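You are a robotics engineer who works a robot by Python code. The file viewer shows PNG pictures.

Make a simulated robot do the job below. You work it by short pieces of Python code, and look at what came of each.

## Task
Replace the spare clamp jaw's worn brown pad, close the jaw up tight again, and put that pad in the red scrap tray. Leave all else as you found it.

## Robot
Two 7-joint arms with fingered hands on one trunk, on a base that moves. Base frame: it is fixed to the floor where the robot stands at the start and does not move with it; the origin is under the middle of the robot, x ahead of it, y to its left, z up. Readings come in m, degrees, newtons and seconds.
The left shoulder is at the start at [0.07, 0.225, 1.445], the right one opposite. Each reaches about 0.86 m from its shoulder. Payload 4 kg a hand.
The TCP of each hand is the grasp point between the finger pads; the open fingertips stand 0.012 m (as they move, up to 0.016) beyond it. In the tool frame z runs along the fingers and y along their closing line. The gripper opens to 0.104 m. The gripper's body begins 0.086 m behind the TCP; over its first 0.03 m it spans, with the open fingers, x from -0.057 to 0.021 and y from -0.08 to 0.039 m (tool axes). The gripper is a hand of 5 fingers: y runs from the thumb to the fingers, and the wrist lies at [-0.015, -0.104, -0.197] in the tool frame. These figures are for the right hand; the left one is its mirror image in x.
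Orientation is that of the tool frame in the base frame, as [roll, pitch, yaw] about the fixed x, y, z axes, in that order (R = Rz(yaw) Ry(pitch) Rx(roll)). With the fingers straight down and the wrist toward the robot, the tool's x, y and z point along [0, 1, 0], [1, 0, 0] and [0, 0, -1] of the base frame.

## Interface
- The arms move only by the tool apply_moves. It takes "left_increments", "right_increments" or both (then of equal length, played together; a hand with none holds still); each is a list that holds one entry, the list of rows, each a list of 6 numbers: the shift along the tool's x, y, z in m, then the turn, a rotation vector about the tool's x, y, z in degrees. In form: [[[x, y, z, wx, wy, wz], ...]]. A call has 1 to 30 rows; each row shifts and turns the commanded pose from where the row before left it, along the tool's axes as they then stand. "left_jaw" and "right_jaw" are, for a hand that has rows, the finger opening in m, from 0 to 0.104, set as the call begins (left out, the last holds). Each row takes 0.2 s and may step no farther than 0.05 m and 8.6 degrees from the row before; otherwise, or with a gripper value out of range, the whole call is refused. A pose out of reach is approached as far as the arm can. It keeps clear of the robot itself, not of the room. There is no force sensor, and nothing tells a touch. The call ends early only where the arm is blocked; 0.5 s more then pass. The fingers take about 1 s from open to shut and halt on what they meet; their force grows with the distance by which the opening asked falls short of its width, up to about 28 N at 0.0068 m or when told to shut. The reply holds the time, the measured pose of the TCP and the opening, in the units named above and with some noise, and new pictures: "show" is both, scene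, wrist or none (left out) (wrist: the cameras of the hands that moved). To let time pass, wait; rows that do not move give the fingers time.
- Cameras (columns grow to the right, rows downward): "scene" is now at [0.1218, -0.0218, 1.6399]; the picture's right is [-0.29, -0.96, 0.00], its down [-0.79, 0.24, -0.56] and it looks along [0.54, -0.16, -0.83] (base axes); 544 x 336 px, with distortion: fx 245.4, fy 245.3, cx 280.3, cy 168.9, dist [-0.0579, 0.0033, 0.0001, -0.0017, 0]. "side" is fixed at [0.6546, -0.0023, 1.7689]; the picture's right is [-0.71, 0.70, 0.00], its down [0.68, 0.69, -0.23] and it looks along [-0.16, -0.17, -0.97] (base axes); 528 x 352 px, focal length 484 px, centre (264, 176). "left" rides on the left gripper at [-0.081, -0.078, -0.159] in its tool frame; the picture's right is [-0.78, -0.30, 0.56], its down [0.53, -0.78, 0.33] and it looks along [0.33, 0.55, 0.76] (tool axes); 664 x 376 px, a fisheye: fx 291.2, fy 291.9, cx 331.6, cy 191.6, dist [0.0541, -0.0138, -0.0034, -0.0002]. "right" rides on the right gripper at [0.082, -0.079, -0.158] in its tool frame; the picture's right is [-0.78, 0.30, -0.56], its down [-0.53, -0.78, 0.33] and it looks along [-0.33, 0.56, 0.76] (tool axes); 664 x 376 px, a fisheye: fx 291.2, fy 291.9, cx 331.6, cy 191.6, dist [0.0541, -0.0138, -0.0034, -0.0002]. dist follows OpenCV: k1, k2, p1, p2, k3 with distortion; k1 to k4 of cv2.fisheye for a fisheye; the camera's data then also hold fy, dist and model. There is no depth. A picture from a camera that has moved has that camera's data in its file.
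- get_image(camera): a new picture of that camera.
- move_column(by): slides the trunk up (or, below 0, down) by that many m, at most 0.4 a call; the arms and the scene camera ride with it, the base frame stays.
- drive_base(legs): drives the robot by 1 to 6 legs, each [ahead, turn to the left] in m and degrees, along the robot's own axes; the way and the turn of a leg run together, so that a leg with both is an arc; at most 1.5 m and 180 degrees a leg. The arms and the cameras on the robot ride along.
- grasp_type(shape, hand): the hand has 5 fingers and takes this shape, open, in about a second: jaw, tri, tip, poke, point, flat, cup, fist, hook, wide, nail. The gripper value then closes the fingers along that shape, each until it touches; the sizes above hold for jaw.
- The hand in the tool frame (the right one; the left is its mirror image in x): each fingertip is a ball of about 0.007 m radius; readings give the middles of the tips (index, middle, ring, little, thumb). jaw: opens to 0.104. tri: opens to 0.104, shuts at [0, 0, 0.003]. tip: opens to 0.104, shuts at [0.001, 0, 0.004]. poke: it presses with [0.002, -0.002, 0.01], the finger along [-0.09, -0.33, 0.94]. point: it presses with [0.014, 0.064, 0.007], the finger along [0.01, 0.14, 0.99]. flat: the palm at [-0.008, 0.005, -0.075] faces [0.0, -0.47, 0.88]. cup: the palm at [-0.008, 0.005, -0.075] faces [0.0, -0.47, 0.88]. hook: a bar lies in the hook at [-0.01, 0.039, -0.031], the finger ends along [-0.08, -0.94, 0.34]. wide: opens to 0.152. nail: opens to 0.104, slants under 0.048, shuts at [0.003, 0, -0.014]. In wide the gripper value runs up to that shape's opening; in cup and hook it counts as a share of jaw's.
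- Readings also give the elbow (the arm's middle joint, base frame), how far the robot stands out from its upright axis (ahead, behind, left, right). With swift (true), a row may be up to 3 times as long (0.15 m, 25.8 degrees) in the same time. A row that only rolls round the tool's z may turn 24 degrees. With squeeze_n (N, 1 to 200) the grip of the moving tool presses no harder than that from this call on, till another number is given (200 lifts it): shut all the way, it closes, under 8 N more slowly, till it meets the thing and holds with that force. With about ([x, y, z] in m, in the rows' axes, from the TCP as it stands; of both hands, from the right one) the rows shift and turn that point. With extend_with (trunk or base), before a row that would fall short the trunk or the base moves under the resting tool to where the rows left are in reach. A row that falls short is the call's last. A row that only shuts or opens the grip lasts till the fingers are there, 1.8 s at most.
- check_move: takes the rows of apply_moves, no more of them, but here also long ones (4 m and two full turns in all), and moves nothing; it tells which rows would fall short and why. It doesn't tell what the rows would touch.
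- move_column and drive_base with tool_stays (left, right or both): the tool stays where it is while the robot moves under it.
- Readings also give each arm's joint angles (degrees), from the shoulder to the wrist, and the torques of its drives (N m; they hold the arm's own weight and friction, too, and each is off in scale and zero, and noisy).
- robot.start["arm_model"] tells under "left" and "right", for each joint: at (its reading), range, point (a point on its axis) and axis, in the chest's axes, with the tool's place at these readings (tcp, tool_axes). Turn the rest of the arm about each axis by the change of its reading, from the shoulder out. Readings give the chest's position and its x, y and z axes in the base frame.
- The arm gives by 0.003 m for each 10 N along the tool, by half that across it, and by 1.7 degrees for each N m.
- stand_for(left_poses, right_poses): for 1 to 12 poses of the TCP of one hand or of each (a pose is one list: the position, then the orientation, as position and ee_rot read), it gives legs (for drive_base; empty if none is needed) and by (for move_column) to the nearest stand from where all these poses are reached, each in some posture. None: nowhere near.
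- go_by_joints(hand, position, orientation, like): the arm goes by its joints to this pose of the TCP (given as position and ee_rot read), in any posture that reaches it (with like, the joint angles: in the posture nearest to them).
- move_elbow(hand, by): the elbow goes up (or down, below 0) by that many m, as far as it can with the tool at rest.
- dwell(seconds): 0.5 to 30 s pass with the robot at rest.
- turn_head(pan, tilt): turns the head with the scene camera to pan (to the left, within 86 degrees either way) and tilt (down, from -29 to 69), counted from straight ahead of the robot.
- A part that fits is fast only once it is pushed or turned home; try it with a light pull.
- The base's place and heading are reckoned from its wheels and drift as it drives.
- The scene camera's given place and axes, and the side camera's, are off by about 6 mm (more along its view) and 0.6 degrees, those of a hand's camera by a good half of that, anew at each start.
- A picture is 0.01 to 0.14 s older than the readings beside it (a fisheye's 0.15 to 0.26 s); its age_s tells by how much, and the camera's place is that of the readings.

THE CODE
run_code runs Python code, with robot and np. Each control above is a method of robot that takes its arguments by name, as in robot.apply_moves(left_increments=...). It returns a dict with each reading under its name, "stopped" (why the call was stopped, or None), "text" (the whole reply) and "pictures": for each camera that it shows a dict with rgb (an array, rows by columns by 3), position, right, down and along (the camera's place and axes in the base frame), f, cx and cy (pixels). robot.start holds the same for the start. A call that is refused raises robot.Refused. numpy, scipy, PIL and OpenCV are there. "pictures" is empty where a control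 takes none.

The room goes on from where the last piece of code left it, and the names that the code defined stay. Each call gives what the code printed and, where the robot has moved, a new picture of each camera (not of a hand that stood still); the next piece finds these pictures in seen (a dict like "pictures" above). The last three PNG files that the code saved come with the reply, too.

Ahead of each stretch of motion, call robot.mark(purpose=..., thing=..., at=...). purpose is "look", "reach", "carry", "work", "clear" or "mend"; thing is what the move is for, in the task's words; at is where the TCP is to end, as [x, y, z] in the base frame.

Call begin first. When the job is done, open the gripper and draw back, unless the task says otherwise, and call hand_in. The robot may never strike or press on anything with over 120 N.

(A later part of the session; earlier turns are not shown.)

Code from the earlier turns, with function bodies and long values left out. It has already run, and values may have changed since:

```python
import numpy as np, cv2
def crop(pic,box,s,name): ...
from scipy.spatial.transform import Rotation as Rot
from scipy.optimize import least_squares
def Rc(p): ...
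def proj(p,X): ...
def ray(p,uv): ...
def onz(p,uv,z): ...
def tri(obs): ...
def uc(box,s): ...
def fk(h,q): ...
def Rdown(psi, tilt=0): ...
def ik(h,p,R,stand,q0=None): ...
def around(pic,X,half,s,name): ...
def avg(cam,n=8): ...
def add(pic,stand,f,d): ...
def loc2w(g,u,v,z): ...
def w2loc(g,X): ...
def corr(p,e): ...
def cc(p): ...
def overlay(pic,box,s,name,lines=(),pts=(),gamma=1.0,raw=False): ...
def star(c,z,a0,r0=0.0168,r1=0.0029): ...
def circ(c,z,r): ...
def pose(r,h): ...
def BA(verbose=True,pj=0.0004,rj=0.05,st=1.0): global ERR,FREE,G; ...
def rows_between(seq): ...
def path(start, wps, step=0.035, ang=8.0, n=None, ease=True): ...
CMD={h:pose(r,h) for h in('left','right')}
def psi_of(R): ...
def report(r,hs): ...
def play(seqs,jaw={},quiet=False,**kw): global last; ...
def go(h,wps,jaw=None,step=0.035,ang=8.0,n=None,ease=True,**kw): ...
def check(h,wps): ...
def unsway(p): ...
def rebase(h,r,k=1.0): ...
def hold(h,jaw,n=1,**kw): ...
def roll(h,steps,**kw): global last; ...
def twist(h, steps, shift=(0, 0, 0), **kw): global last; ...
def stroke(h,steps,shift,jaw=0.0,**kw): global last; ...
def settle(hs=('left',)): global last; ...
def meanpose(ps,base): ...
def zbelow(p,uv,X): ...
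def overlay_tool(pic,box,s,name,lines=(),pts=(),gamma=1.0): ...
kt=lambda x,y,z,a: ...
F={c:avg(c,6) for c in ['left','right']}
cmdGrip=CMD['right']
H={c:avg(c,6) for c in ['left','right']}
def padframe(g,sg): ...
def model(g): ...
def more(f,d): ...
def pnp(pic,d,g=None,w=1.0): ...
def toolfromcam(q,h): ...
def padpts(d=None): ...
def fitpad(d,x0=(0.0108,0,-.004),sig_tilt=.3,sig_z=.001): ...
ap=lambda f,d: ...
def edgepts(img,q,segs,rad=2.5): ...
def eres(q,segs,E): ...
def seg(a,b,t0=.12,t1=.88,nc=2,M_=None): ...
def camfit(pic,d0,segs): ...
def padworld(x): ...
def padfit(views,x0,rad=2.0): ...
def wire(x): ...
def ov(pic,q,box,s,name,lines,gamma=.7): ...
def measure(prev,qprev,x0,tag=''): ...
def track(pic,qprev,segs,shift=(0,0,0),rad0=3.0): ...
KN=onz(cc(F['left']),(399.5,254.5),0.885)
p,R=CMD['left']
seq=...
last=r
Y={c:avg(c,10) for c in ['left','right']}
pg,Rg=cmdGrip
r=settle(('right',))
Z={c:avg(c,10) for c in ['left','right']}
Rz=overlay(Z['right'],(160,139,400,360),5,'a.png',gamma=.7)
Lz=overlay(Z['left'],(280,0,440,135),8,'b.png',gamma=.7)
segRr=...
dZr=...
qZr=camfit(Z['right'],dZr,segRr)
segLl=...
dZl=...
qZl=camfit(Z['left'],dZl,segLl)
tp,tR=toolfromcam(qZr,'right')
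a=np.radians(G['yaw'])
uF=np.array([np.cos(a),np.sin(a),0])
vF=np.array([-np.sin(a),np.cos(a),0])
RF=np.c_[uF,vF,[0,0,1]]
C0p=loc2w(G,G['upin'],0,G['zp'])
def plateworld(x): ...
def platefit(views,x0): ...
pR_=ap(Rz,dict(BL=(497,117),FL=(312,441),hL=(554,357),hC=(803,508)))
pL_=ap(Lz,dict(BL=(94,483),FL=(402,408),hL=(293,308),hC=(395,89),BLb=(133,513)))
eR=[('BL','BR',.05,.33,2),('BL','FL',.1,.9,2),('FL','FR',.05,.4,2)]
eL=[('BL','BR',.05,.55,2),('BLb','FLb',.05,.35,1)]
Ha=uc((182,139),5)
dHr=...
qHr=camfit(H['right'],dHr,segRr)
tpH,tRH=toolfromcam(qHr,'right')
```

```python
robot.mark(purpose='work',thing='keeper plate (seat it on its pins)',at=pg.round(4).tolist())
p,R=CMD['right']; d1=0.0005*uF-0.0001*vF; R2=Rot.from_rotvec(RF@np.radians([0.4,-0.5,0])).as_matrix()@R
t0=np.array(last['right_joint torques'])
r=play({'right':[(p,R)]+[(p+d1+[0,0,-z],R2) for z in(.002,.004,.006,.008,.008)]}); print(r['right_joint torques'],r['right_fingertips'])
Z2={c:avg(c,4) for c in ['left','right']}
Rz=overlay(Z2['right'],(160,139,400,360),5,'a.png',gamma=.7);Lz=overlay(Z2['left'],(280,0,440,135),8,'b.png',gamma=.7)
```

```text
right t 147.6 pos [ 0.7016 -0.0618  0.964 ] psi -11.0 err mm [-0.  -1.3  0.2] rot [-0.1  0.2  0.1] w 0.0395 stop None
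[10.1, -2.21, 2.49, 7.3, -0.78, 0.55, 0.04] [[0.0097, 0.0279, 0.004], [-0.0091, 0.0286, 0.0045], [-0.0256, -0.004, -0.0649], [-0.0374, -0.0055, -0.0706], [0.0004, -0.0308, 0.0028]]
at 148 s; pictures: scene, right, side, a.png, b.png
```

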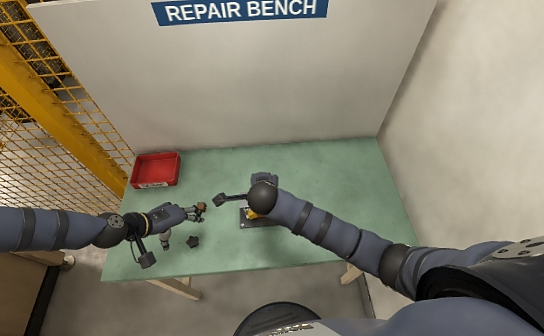

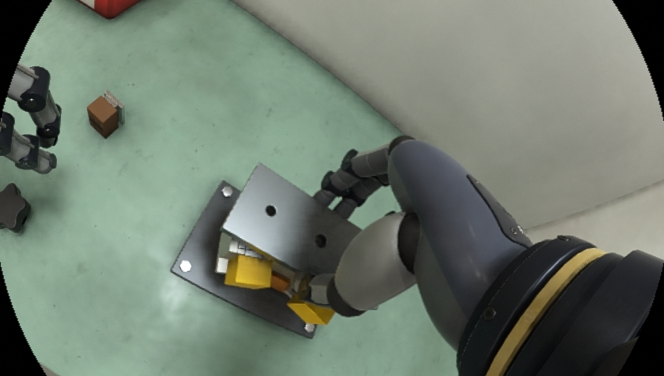

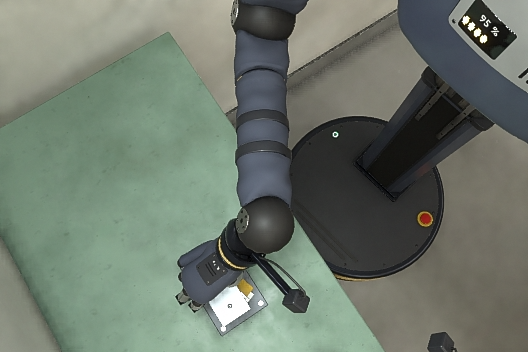

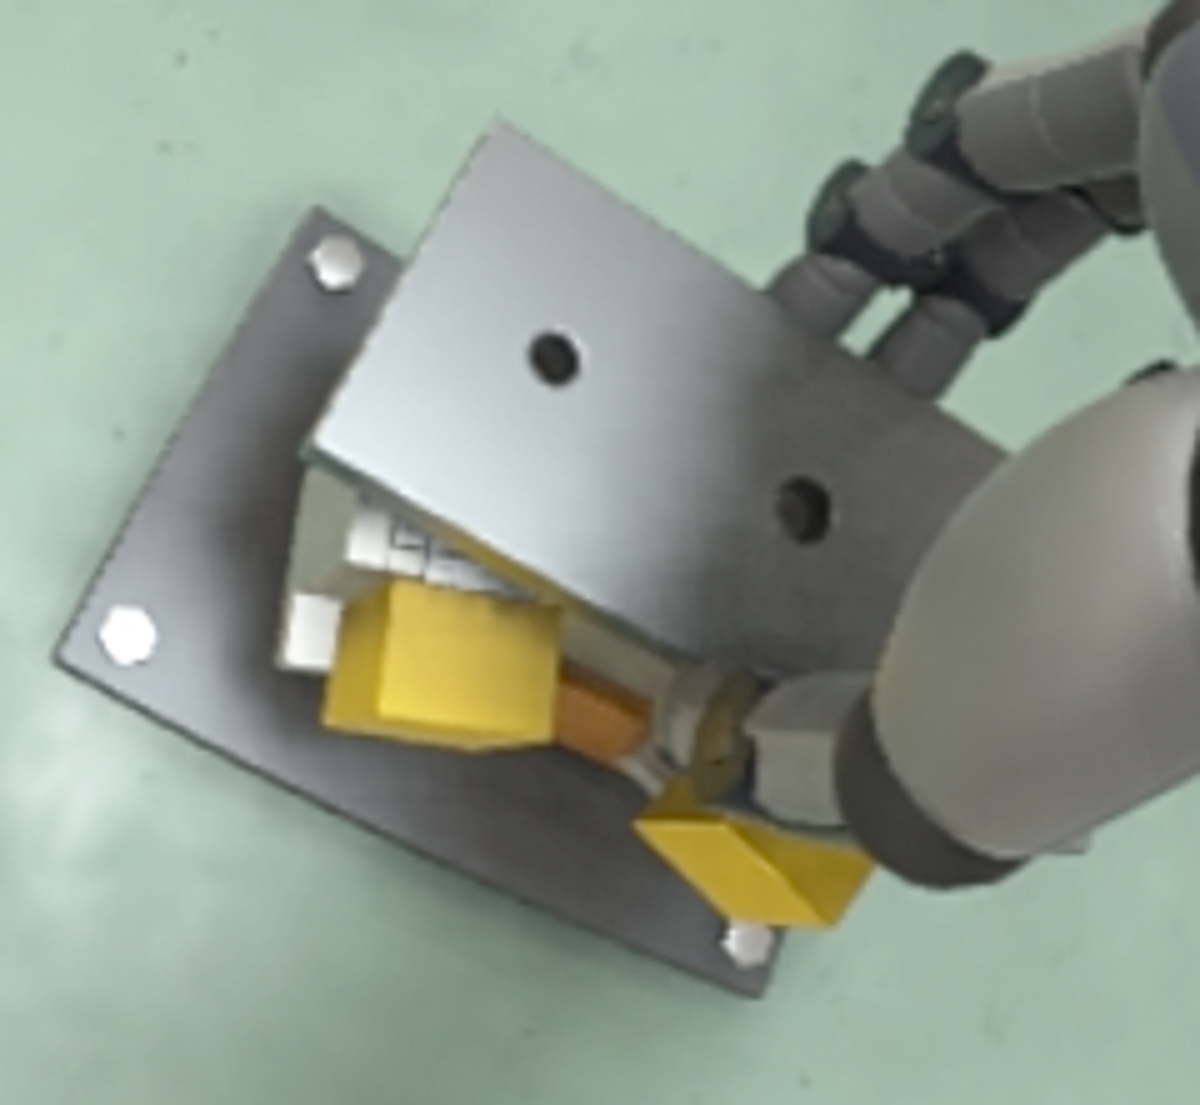

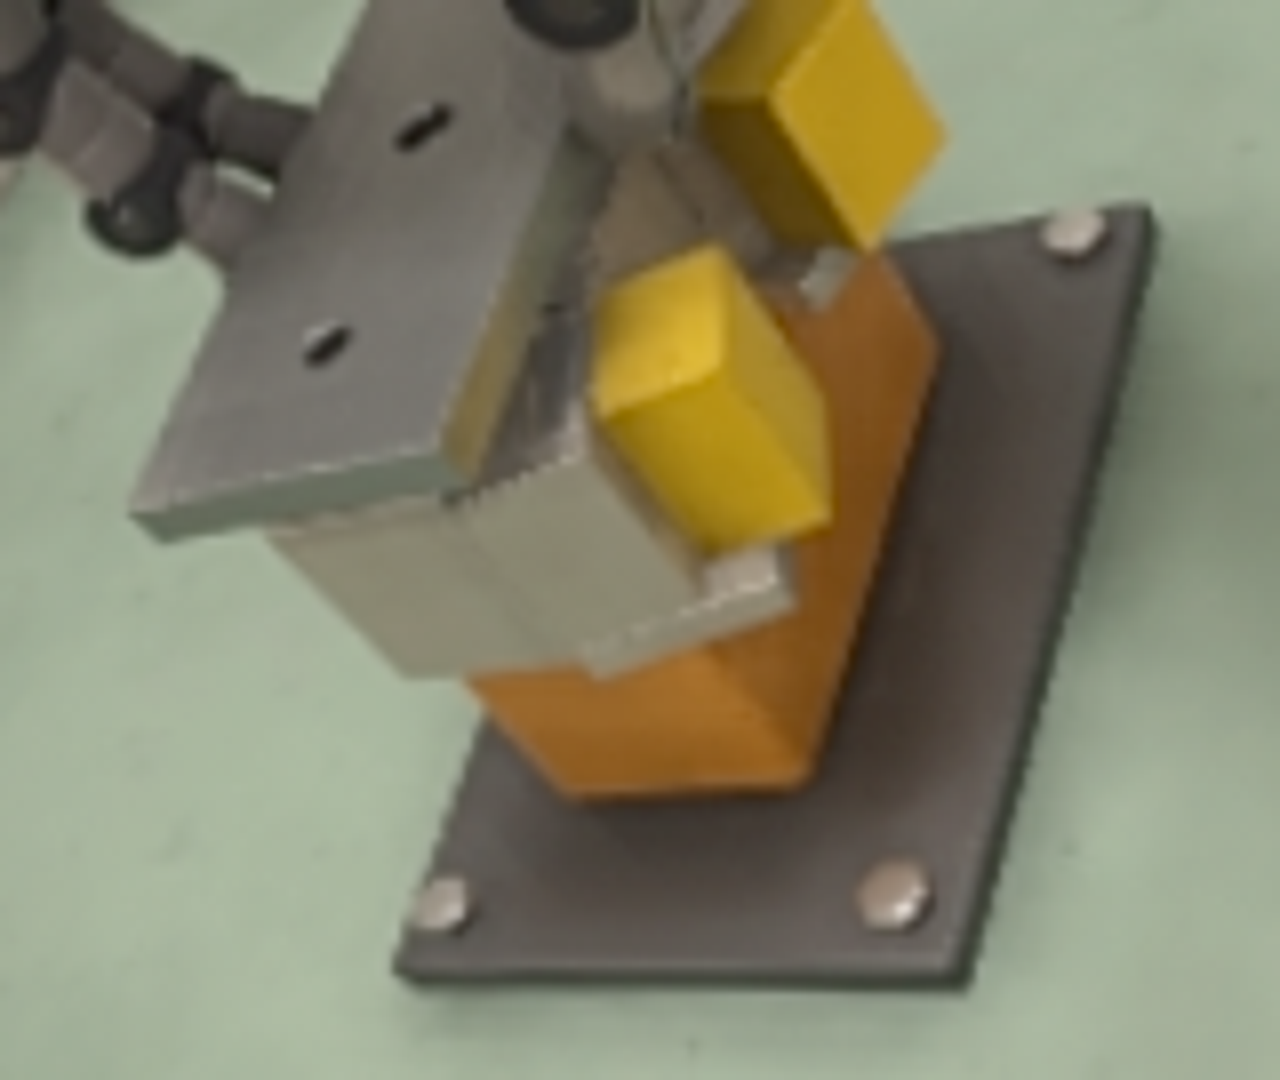

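```python
p,R=CMD['right']
r=play({'right':[(p,R)]+[(p+[0,0,-z],R) for z in(.002,.0045,.007,.009,.0108,.0108)]}); print(r['right_joint torques'],r['right_fingertips'])
Z3={c:avg(c,4) for c in ['left','right']}
Rz=overlay(Z3['right'],(160,139,400,360),5,'a.png',gamma=.7);Lz=overlay(Z3['left'],(280,0,440,135),8,'b.png',gamma=.7)
```

```text
right t 152.0 pos [ 0.7014 -0.0607  0.9538] psi -11.0 err mm [-0.2 -0.2  0.8] rot [-0.1  0.2  0.1] w 0.0394 stop None
[8.99, -2.12, 2.1, 7.51, -0.69, 0.36, 0.04] [[0.0093, 0.0292, 0.0041], [-0.0081, 0.0293, 0.0042], [-0.0256, -0.004, -0.0649], [-0.0374, -0.0055, -0.0706], [0.0005, -0.0314, 0.0034]]
at 153 s; pictures: scene, right, side, a.png, b.png
```

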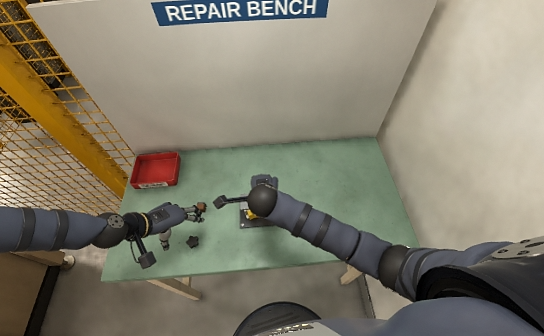

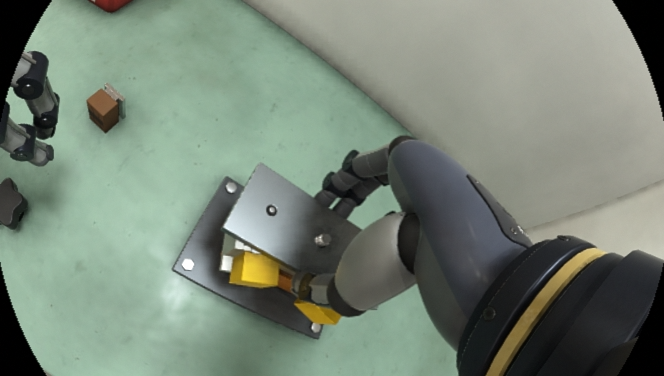

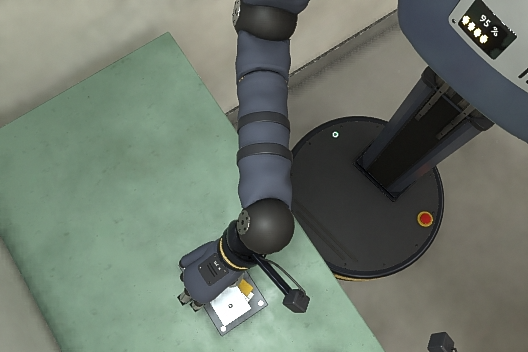

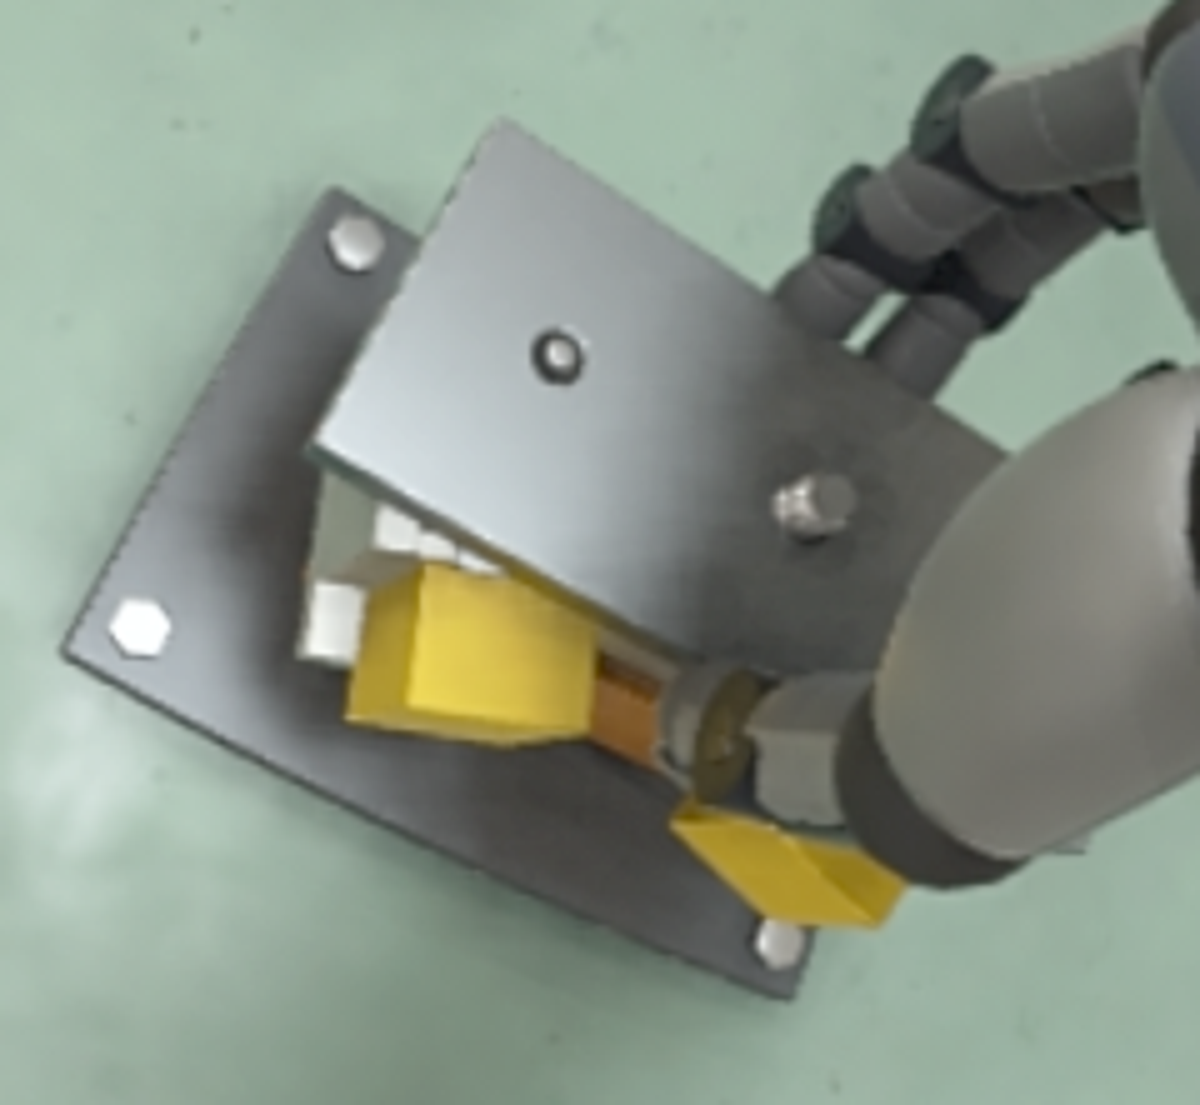

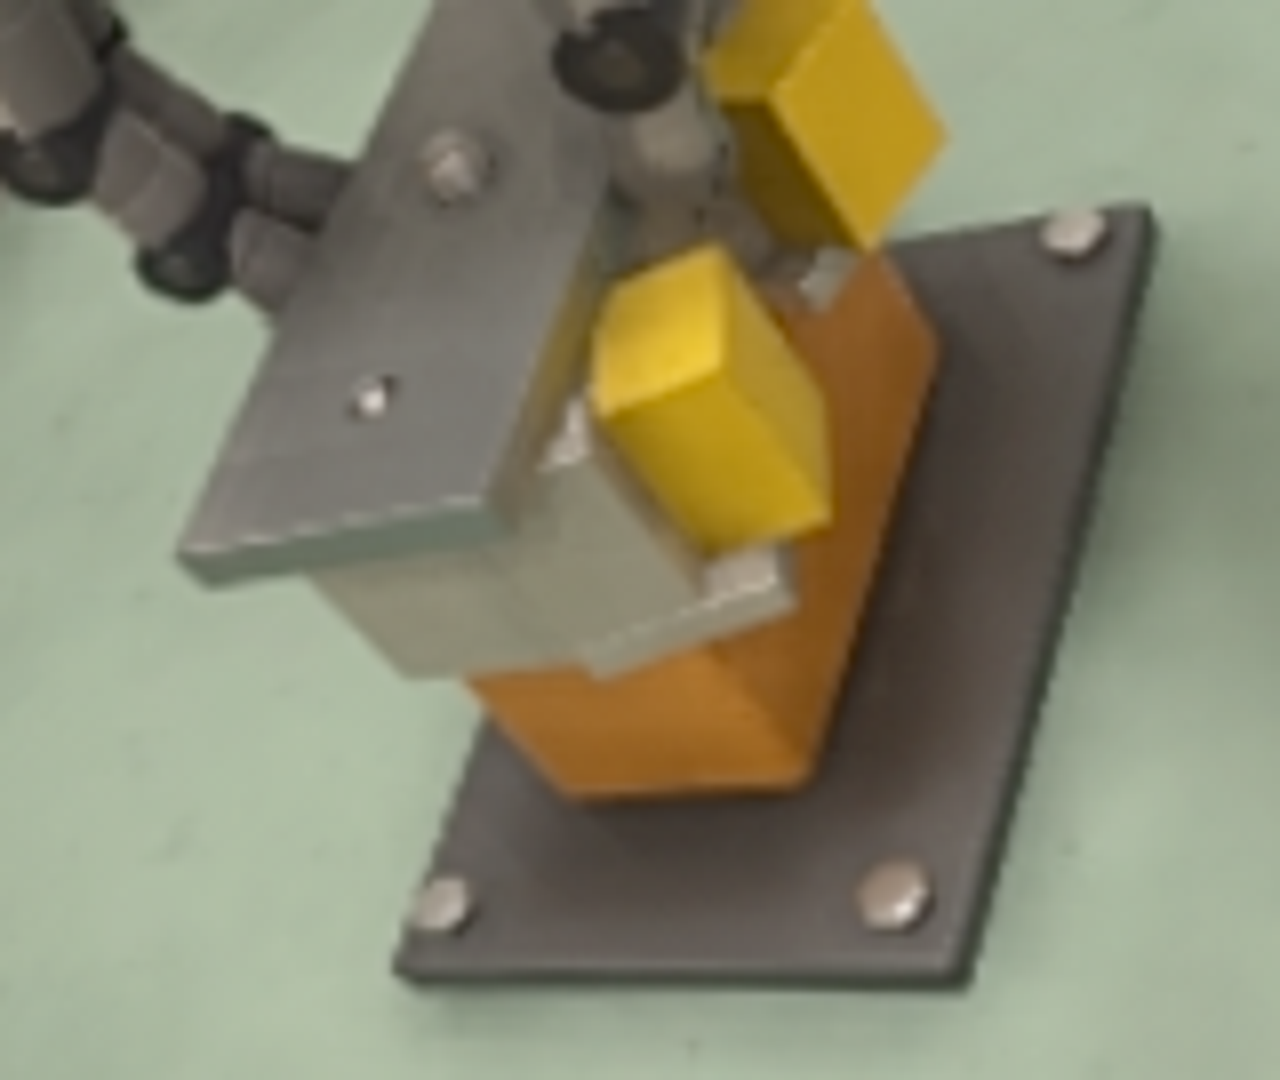

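```python
RHOME=np.array([0.645,-0.29,1.065])
robot.mark(purpose='clear',thing='keeper plate of the clamp jaw',at=RHOME.tolist())
p,R=CMD['right']
seq=[(p,R),(p,R)]+path((p,R),[(p+[0,0,.03],R),(p+[-.015,-0.08,.08],Rdown(-6)),(RHOME,Rdown(0))],step=0.035)[1:]
r=play({'right':seq},{'right':0.07})
def starpts(x,t,zoff,r0=.0165,r1=.003,Rk=np.eye(3)):
    rr=r0+r1*np.cos(5*(t-x[3])); return np.c_[rr*np.cos(t),rr*np.sin(t),0*t+zoff]@Rk.T+x[:3]
def knobfit(views,x0,zsig=.0005,down=-1,th=.012,verbose=True,minG=6):
    # views: (pic,q,[(t0,t1,level)]) angles in degrees about the knob's axis; level 0 top, 1 bottom of the star
    x=np.array(x0,float)
    for it in range(4):
        EE=[]
        for pic,q,arcs in views:
            segs=[];meta=[]
            for t0,t1,lv in arcs:
                for t in np.radians(np.arange(t0,t1,8.)):
                    Xs=starpts(x,np.array([t,t+np.radians(8)]),down*th*lv); segs.append((Xs[0],Xs[1],0,1,1)); meta.append((t-x[3]+np.radians(4),lv))
            E=edgepts(pic['f32'],q,segs,3 if it==0 else 1.5); EE.append([(meta[e[0]],e[2],e[3]) for e in E if e[4]>minG])
        def f(x):
            o=[]
            for (pic,q,arcs),E in zip(views,EE):
                o+=[(proj(q,starpts(x,np.array([m[0]+x[3]]),down*th*m[1]))[0]-u)@nr/.3 for m,u,nr in E]
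            return np.r_[o,(x[2]-x0[2])/zsig]
        s=least_squares(f,x,loss='soft_l1',f_scale=1.5); x=s.x
    if verbose: print('knob',x[:3].round(4),'lobe',np.degrees(x[3]).round(1),'n',len(s.fun),'rms',(s.fun*.3).std().round(2))
    return x
Y2=avg('left',8)
qY=camfit(Y2,{k:v for k,v in dZl.items()},segLl)
for q in(cc(Y2),qY):
    X=onz(q,(385,262.5),0.8855); print(X)
    xk=knobfit([(Y2,q,[(-110,70,0)])],[X[0],X[1],0.8855,np.radians(-57)])
    tp,tR=toolfromcam(q,'left'); print('tool',tp.round(4),psi_of(tR),'knob-tool',(xk[:3]-tp).round(4))
ov(Y2,qY,(350,228,425,298),13,'a.png',[(star(xk[:2],xk[2],np.degrees(xk[3]),.0165,.003),'red'),(star(xk[:2],xk[2]-.012,np.degrees(xk[3]),.0165,.003),'cyan')],gamma=.6)
print(r['left_position'],CMD['left'][0])
```

```text
right t 156.3 pos [ 0.6516 -0.2714  1.0673] psi -0.2 err mm [ 6.6 18.6  2.3] rot [ 0.8 -0.  -0.2] w 0.0722 stop stopped in row 10 (right hand): the arm was blocked; the commanded pose is now the measured one
time_s: 156.3
left_position: [0.6604, 0.1778, 0.9586]
left_ee_rot: [179.9, -0.2, 32.0]
left_gripper_width: 0.0978
left_shape: tri
left_fingertips: [[-0.008, 0.0574, 0.0027], [0.0084, 0.0584, 0.0039], [0.0254, -0.0065, -0.0558], [0.0358, -0.0098, -0.0617], [-0.0005, -0.0602, 0.0008]]
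left_joint angles: [87.1, 39.8, -145.7, 101.1, -27.9, -9.4, 109.6]
left_joint torques: [13.32, -0.85, 4.23, 0.88, -0.2, -0.41, 0.05]
left_elbow: [0.5486, 0.431, 1.412]
right_position: [0.6516, -0.2714, 1.0673]
right_ee_rot: [180.0, -0.8, 89.8]
right_gripper_width: 0.0722
right_shape: tri
right_fingertips: [[0.0095, 0.0417, 0.0036], [-0.0086, 0.0428, 0.0038], [-0.0255, -0.0073, -0.0545], [-0.0357, -0.0092, -0.0617], [0.001, -0.0422, 0.0026]]
right_joint angles: [-2.2, 52.4, -19.6, 127.2, 23.4, -69.0, 44.0]
right_joint torques: [6.02, 8.81, 5.04, 5.29, -0.54, 0.5, 0.03]
right_elbow: [0.3012, -0.4797, 1.2356]
right joints allow a turn about the tool's z of: [60.0, -230.0]
trunk travel left (down, up): [-0.939, 0.001]
robot x, y, heading: [0.2212, 0.0043, 0.1]
stands out: [0.506, 0.27, 0.512, 0.56]
chest position: [0.219, 0.0063, 1.4436]
chest axes: [[1.0, 0.0011, -0.0006], [-0.0011, 1.0, -0.0026], [0.0006, 0.0026, 1.0]]
head pan, tilt: [-16.9, 55.6]
stopped in row 10 (right hand): the arm was blocked; the commanded pose is now the measured one
cam res [-0.95 -1.   -1.03  0.2   0.07 -0.11 -0.19 -0.16 -0.11 -0.16 -0.08 -0.08
  0.37  0.31  0.14  0.03]
[0.65510982 0.17395472 0.8855    ]
knob [0.6561 0.1712 0.8858] lobe -58.4 n 24 rms 0.41
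tool [0.6594 0.1749 0.9586] -58.004493186890116 knob-tool [-0.0033 -0.0037 -0.0728]
[0.65651768 0.16928477 0.8855    ]
knob [0.6573 0.1667 0.8856] lobe -58.6 n 24 rms 0.37
tool [0.6624 0.17   0.9533] -58.13065197253081 knob-tool [-0.0051 -0.0033 -0.0677]
[0.6604, 0.1778, 0.9586] [0.66  0.175 0.96 ]
at 157 s; pictures: scene, right, side, a.png
```

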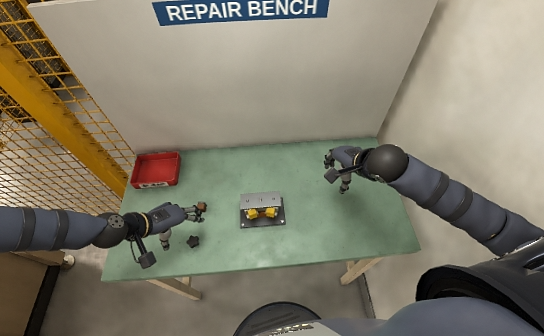

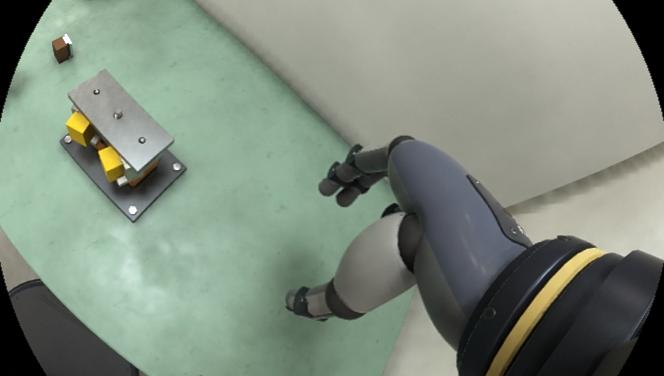

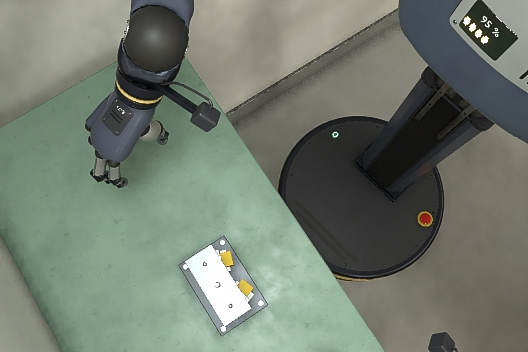

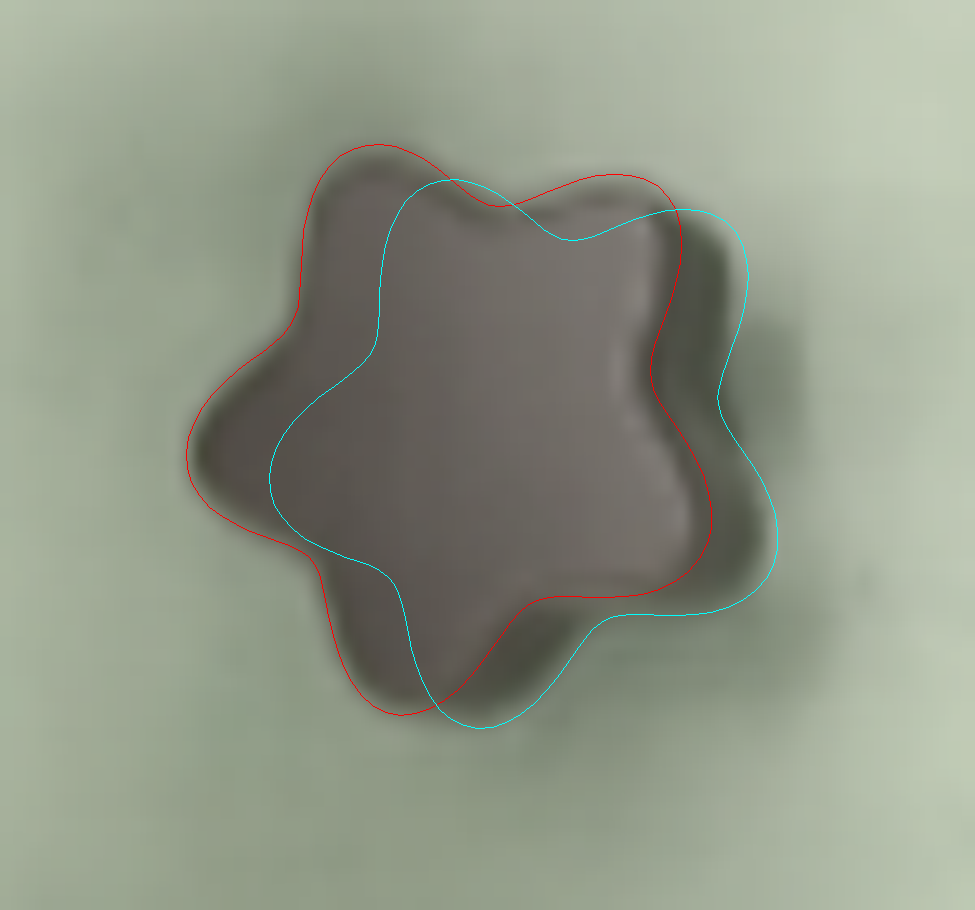

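```python
robot.mark(purpose='mend',thing='right elbow at the wall',at=r['right_position'])
r=robot.move_elbow(hand='right',by=-0.06); last=r; print(r['text'])
CMD['right']=pose(r,'right')
```

```text
time_s: 158.4
left_position: [0.6599, 0.174, 0.9606]
left_ee_rot: [180.0, -0.3, 32.0]
left_gripper_width: 0.0978
left_shape: tri
left_fingertips: [[-0.008, 0.0574, 0.0027], [0.0084, 0.0584, 0.0039], [0.0254, -0.0065, -0.0558], [0.0358, -0.0098, -0.0617], [-0.0005, -0.0602, 0.0008]]
left_joint angles: [87.3, 39.7, -145.8, 101.2, -27.8, -9.4, 109.6]
left_joint torques: [12.87, -1.12, 4.21, 0.8, -0.22, -0.46, 0.02]
left_elbow: [0.5534, 0.4301, 1.4161]
right_position: [0.6503, -0.2699, 1.0665]
right_ee_rot: [179.8, -1.2, 89.9]
right_gripper_width: 0.0722
right_shape: tri
right_fingertips: [[0.0095, 0.0417, 0.0036], [-0.0086, 0.0428, 0.0038], [-0.0255, -0.0073, -0.0545], [-0.0357, -0.0092, -0.0617], [0.001, -0.0422, 0.0026]]
right_joint angles: [-7.5, 34.3, -5.7, 127.3, 20.6, -76.2, 25.6]
right_joint torques: [6.0, 7.08, 3.36, 6.21, -0.41, 0.68, 0.06]
right_elbow: [0.2742, -0.4097, 1.1706]
trunk travel left (down, up): [-0.939, 0.001]
robot x, y, heading: [0.2212, 0.0043, 0.1]
stands out: [0.506, 0.27, 0.508, 0.485]
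chest position: [0.2206, 0.0023, 1.4443]
chest axes: [[1.0, 0.0014, -0.0002], [-0.0014, 1.0, 0.0003], [0.0002, -0.0003, 1.0]]
head pan, tilt: [-16.9, 55.6]
at 158 s; pictures: scene, side
```

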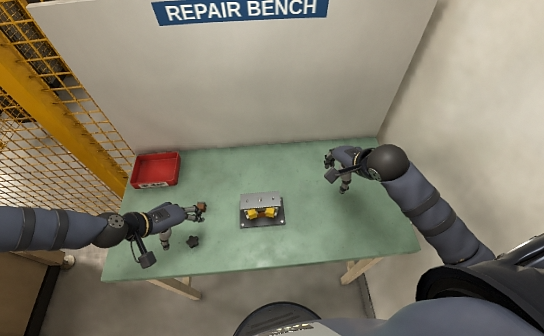

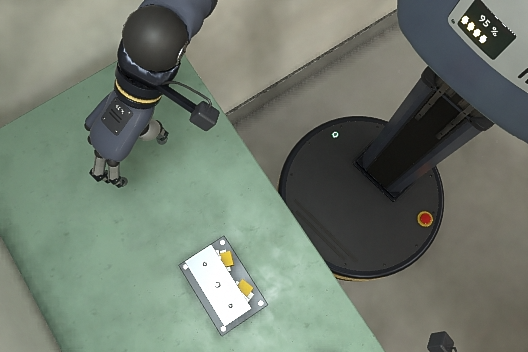

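```python
CMD['left']=(np.array([0.660,0.1745,0.960]),Rdown(-58))
Y2=avg('left',8); Yr=avg('right',8)
qY=track(Y2,qZl,segLl)
for q in(cc(Y2),qY):
    X=onz(q,(385,262.5),0.8855)
    xk=knobfit([(Y2,q,[(-110,70,0)])],[X[0],X[1],0.8855,np.radians(-57)])
    tp,tR=toolfromcam(q,'left'); print('tool',tp.round(4),psi_of(tR),'knob-tool',(xk[:3]-tp).round(4))
def knobwire(x,down=-1): return [(starpts(x,np.radians(np.arange(0,361,3)),0),'red'),(starpts(x,np.radians(np.arange(0,361,3)),down*.012),'cyan')]
xk=knobfit([(Y2,cc(Y2),[(-110,70,0),(130,210,1)])],[X[0],X[1],0.8855,np.radians(-57)],zsig=.003)
ov(Y2,cc(Y2),(350,228,425,298),13,'a.png',knobwire(xk),gamma=.6)
ST=FREE['stud']
check('left',[([0.657,0.172,0.8805],Rdown(-58)),([0.66,0.17,0.95],Rdown(-58)),([0.68,0.05,1.0],Rdown(-20)),([ST[0],ST[1],0.99],Rdown(10)),([ST[0],ST[1],0.98],Rdown(45)),([ST[0],ST[1],0.98],Rdown(-27)),([ST[0],ST[1],0.98],Rdown(-99))])
Rw=overlay(Yr,(45,55,205,235),6,'b.png',gamma=.8)
```

```text
track [ 6.42 -3.95  7.39] [ 0.22 -1.11  0.03] rms 0.34
knob [0.6567 0.1719 0.8857] lobe -58.3 n 24 rms 0.39
tool [0.6598 0.1741 0.9594] -57.935570181300726 knob-tool [-0.0031 -0.0022 -0.0737]
knob [0.6571 0.1661 0.8855] lobe -58.1 n 24 rms 0.36
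tool [0.6615 0.1675 0.9541] -57.78883043158927 knob-tool [-0.0044 -0.0015 -0.0687]
knob [0.6553 0.1722 0.8883] lobe -58.3 n 34 rms 0.51
every row is in reach
left fingertips at the last pose, as now bent (base frame): [[0.684, -0.116, 0.977], [0.701, -0.119, 0.976], [0.726, -0.057, 1.036], [0.738, -0.056, 1.042], [0.71, 0.0, 0.979]]
at 164 s; pictures: scene, side, a.png, b.png
```

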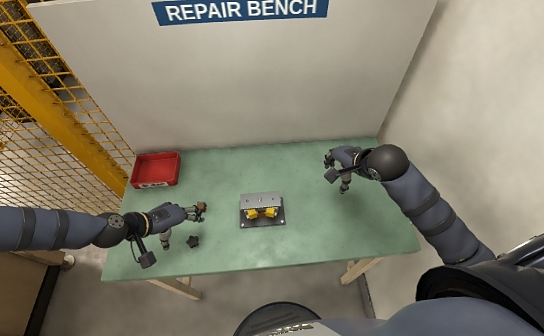

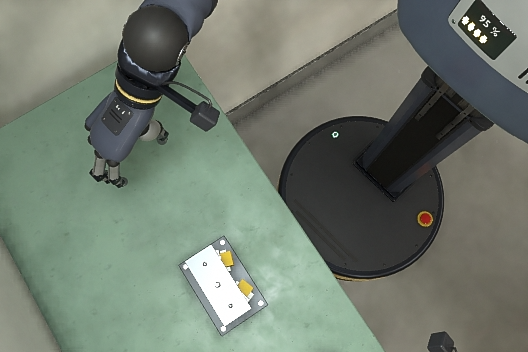

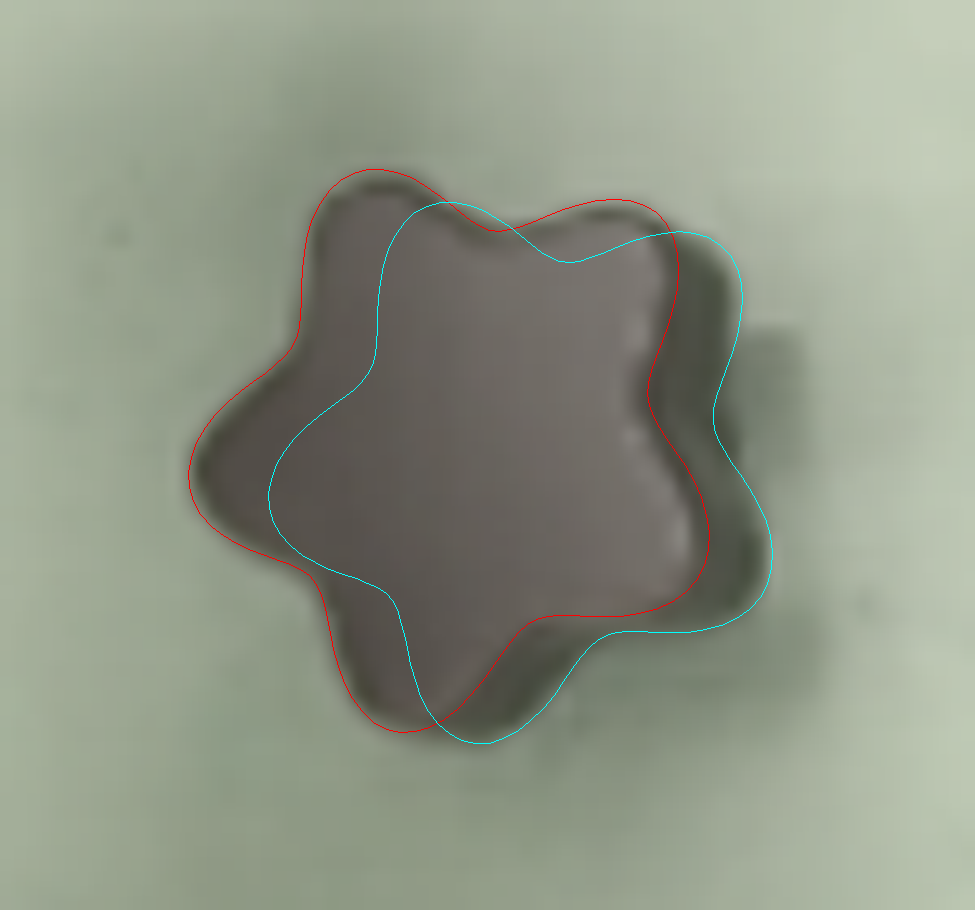

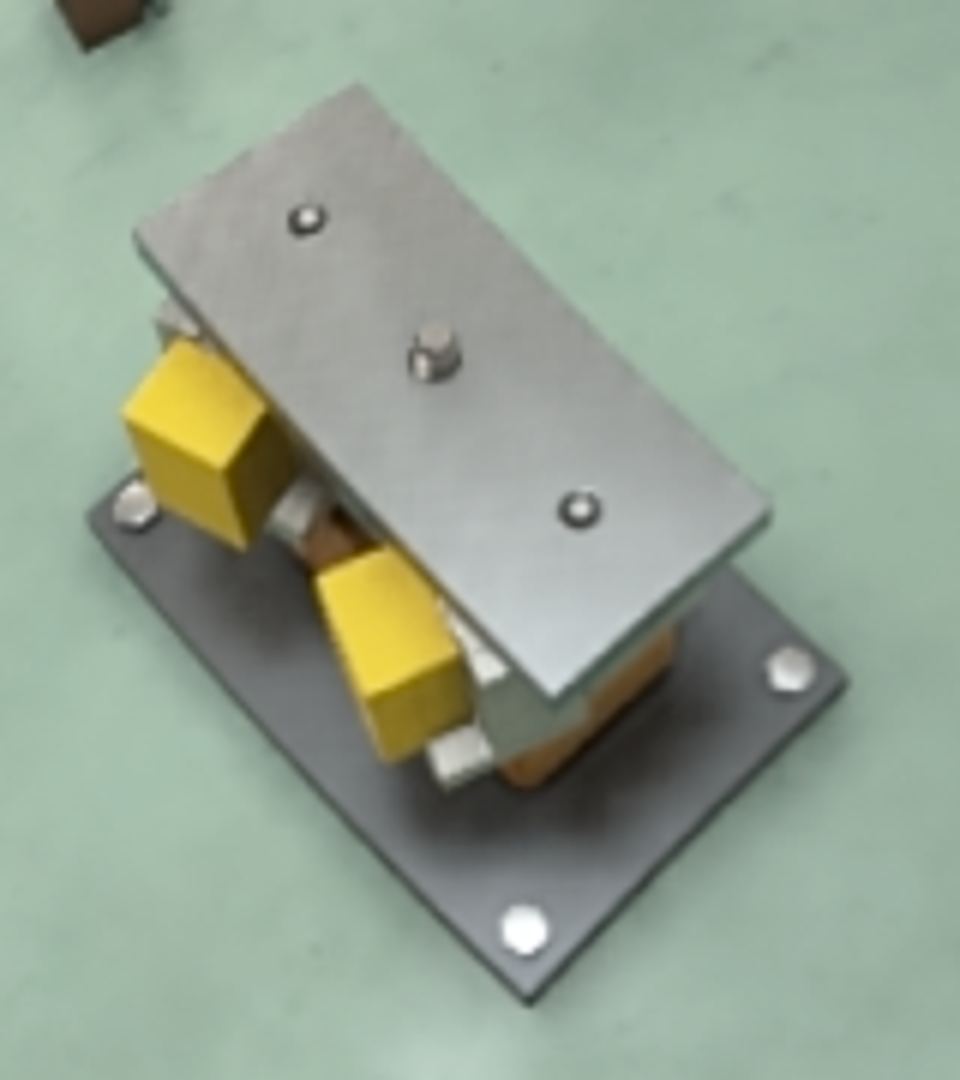

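```python
KP=np.array([0.657,0.1722,0.8815])
robot.mark(purpose='reach',thing='star knob of the clamp jaw',at=KP.tolist())
r=go('left',[(KP+[0,0,.03],Rdown(-58.3)),(KP,Rdown(-58.3))],jaw=0.054,step=0.02)
r=hold('left',0.0); print(r['left_fingertips'],r['left_joint angles'],r['left_elbow'],r['stands out']); rA=r
Ak=avg('left',8)
overlay_tool(Ak,(285,195,385,295),10,'a.png',kt(0,0.0,-.004,90),gamma=.5)
```

```text
left t 165.5 pos [0.6582 0.1735 0.8816] psi -58.4 err mm [1.2 1.3 0.1] rot [ 0.1 -0.3 -0.1] w 0.0513 stop None
left t 167.4 pos [0.6563 0.172  0.8813] psi -58.4 err mm [-0.7 -0.2 -0.2] rot [ 0.  -0.2 -0.1] w 0.0208 stop None
[[-0.0098, 0.0163, 0.0044], [0.0101, 0.0169, 0.003], [0.0251, -0.0075, -0.0597], [0.0362, -0.0082, -0.067], [0.0001, -0.0182, 0.0019]] [68.7, 39.0, -132.6, 87.2, -33.7, -5.8, 106.4] [0.5291, 0.4225, 1.3331] [0.503, 0.27, 0.502, 0.485]
at 167 s; pictures: scene, left, side, a.png
```

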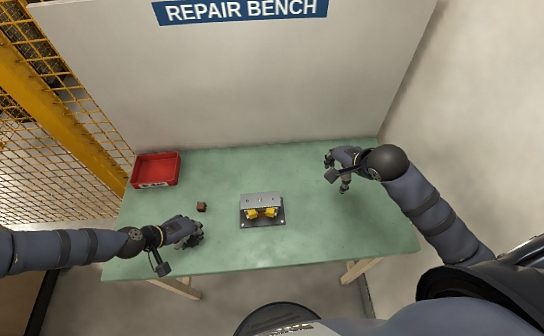

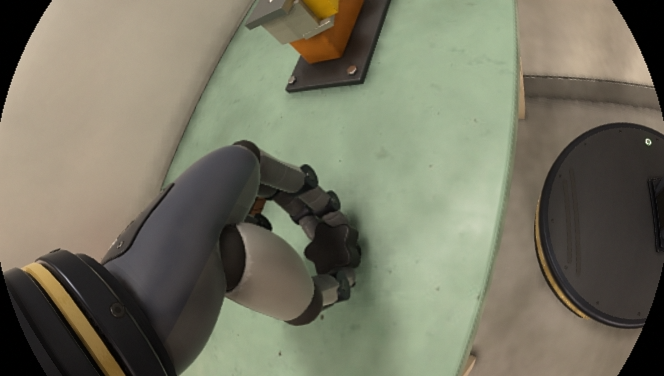

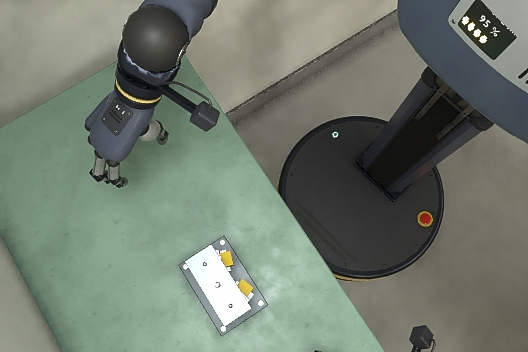

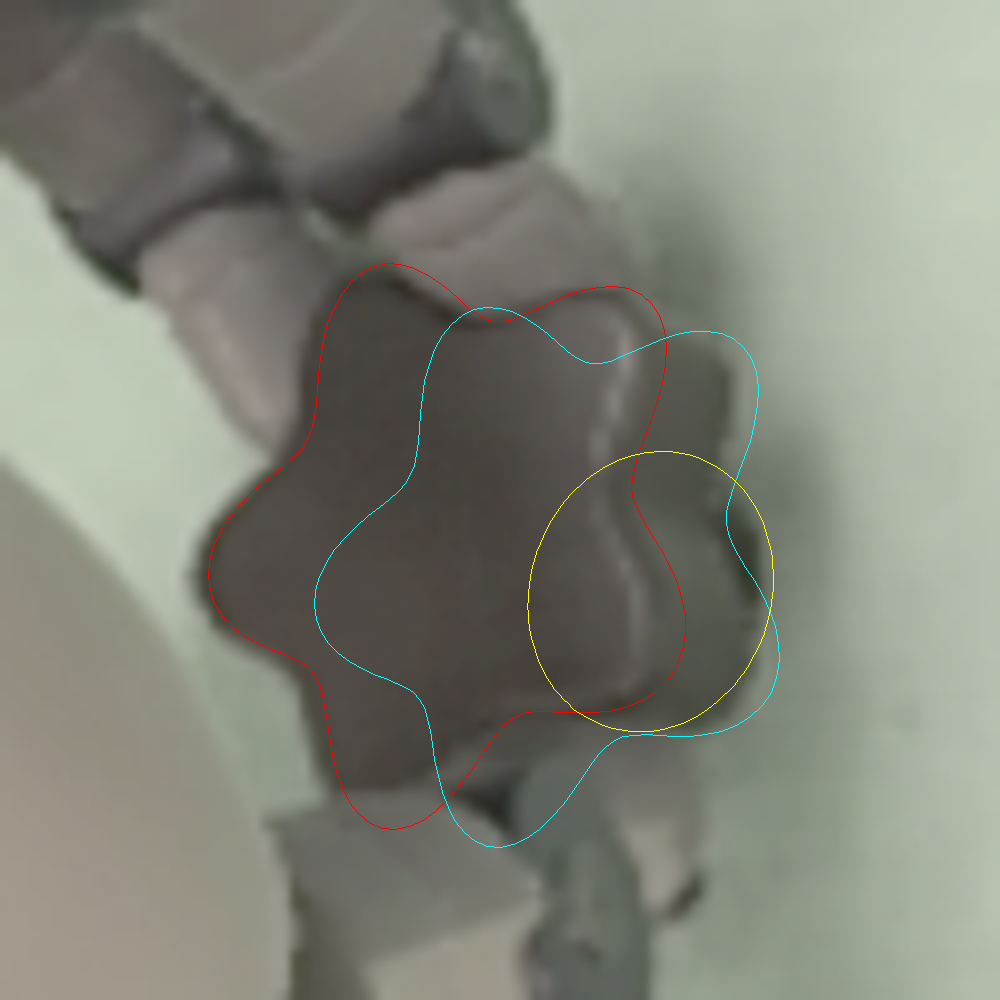

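```python
robot.mark(purpose='carry',thing='star knob of the clamp jaw',at=[round(ST[0],4),round(ST[1],4),0.98])
p,R=CMD['left']; HK=np.array([ST[0],ST[1],0.991])
r=go('left',[(p+[0,-0.003,.05],Rdown(-54)),([0.675,0.09,0.995],Rdown(-35)),(HK+[0,0.01,.015],Rdown(-14)),(HK,Rdown(-10))],step=0.035)
r=settle(('left',)); rB=r; print(r['left_joint angles'],r['left_elbow'],r['left_fingertips'])
Bk={c:avg(c,10) for c in ['left','right']}
Lb=overlay(Bk['left'],(280,150,500,370),5,'a.png',gamma=.6);Rw=overlay(Bk['right'],(45,55,205,235),6,'b.png',gamma=.7)
```

```text
left t 169.7 pos [ 0.7005 -0.0607  0.9898] psi -9.7 err mm [-0.4 -0.2 -1.2] rot [ 0.  -0.4  0.3] w 0.0199 stop None
left t 170.2 pos [ 0.7003 -0.0607  0.9899] psi -9.8 err mm [-0.6 -0.2 -1.1] rot [ 0.  -0.5  0.2] w 0.0199 stop None
[70.3, 7.1, -114.6, 91.2, 26.5, -66.6, 101.0] [0.597, 0.2492, 1.322] [[-0.0098, 0.0163, 0.0044], [0.0093, 0.0167, 0.0032], [0.0259, -0.0042, -0.0663], [0.0367, -0.0058, -0.0696], [0.0004, -0.0189, 0.002]]
at 170 s; pictures: scene, left, side, a.png, b.png
```

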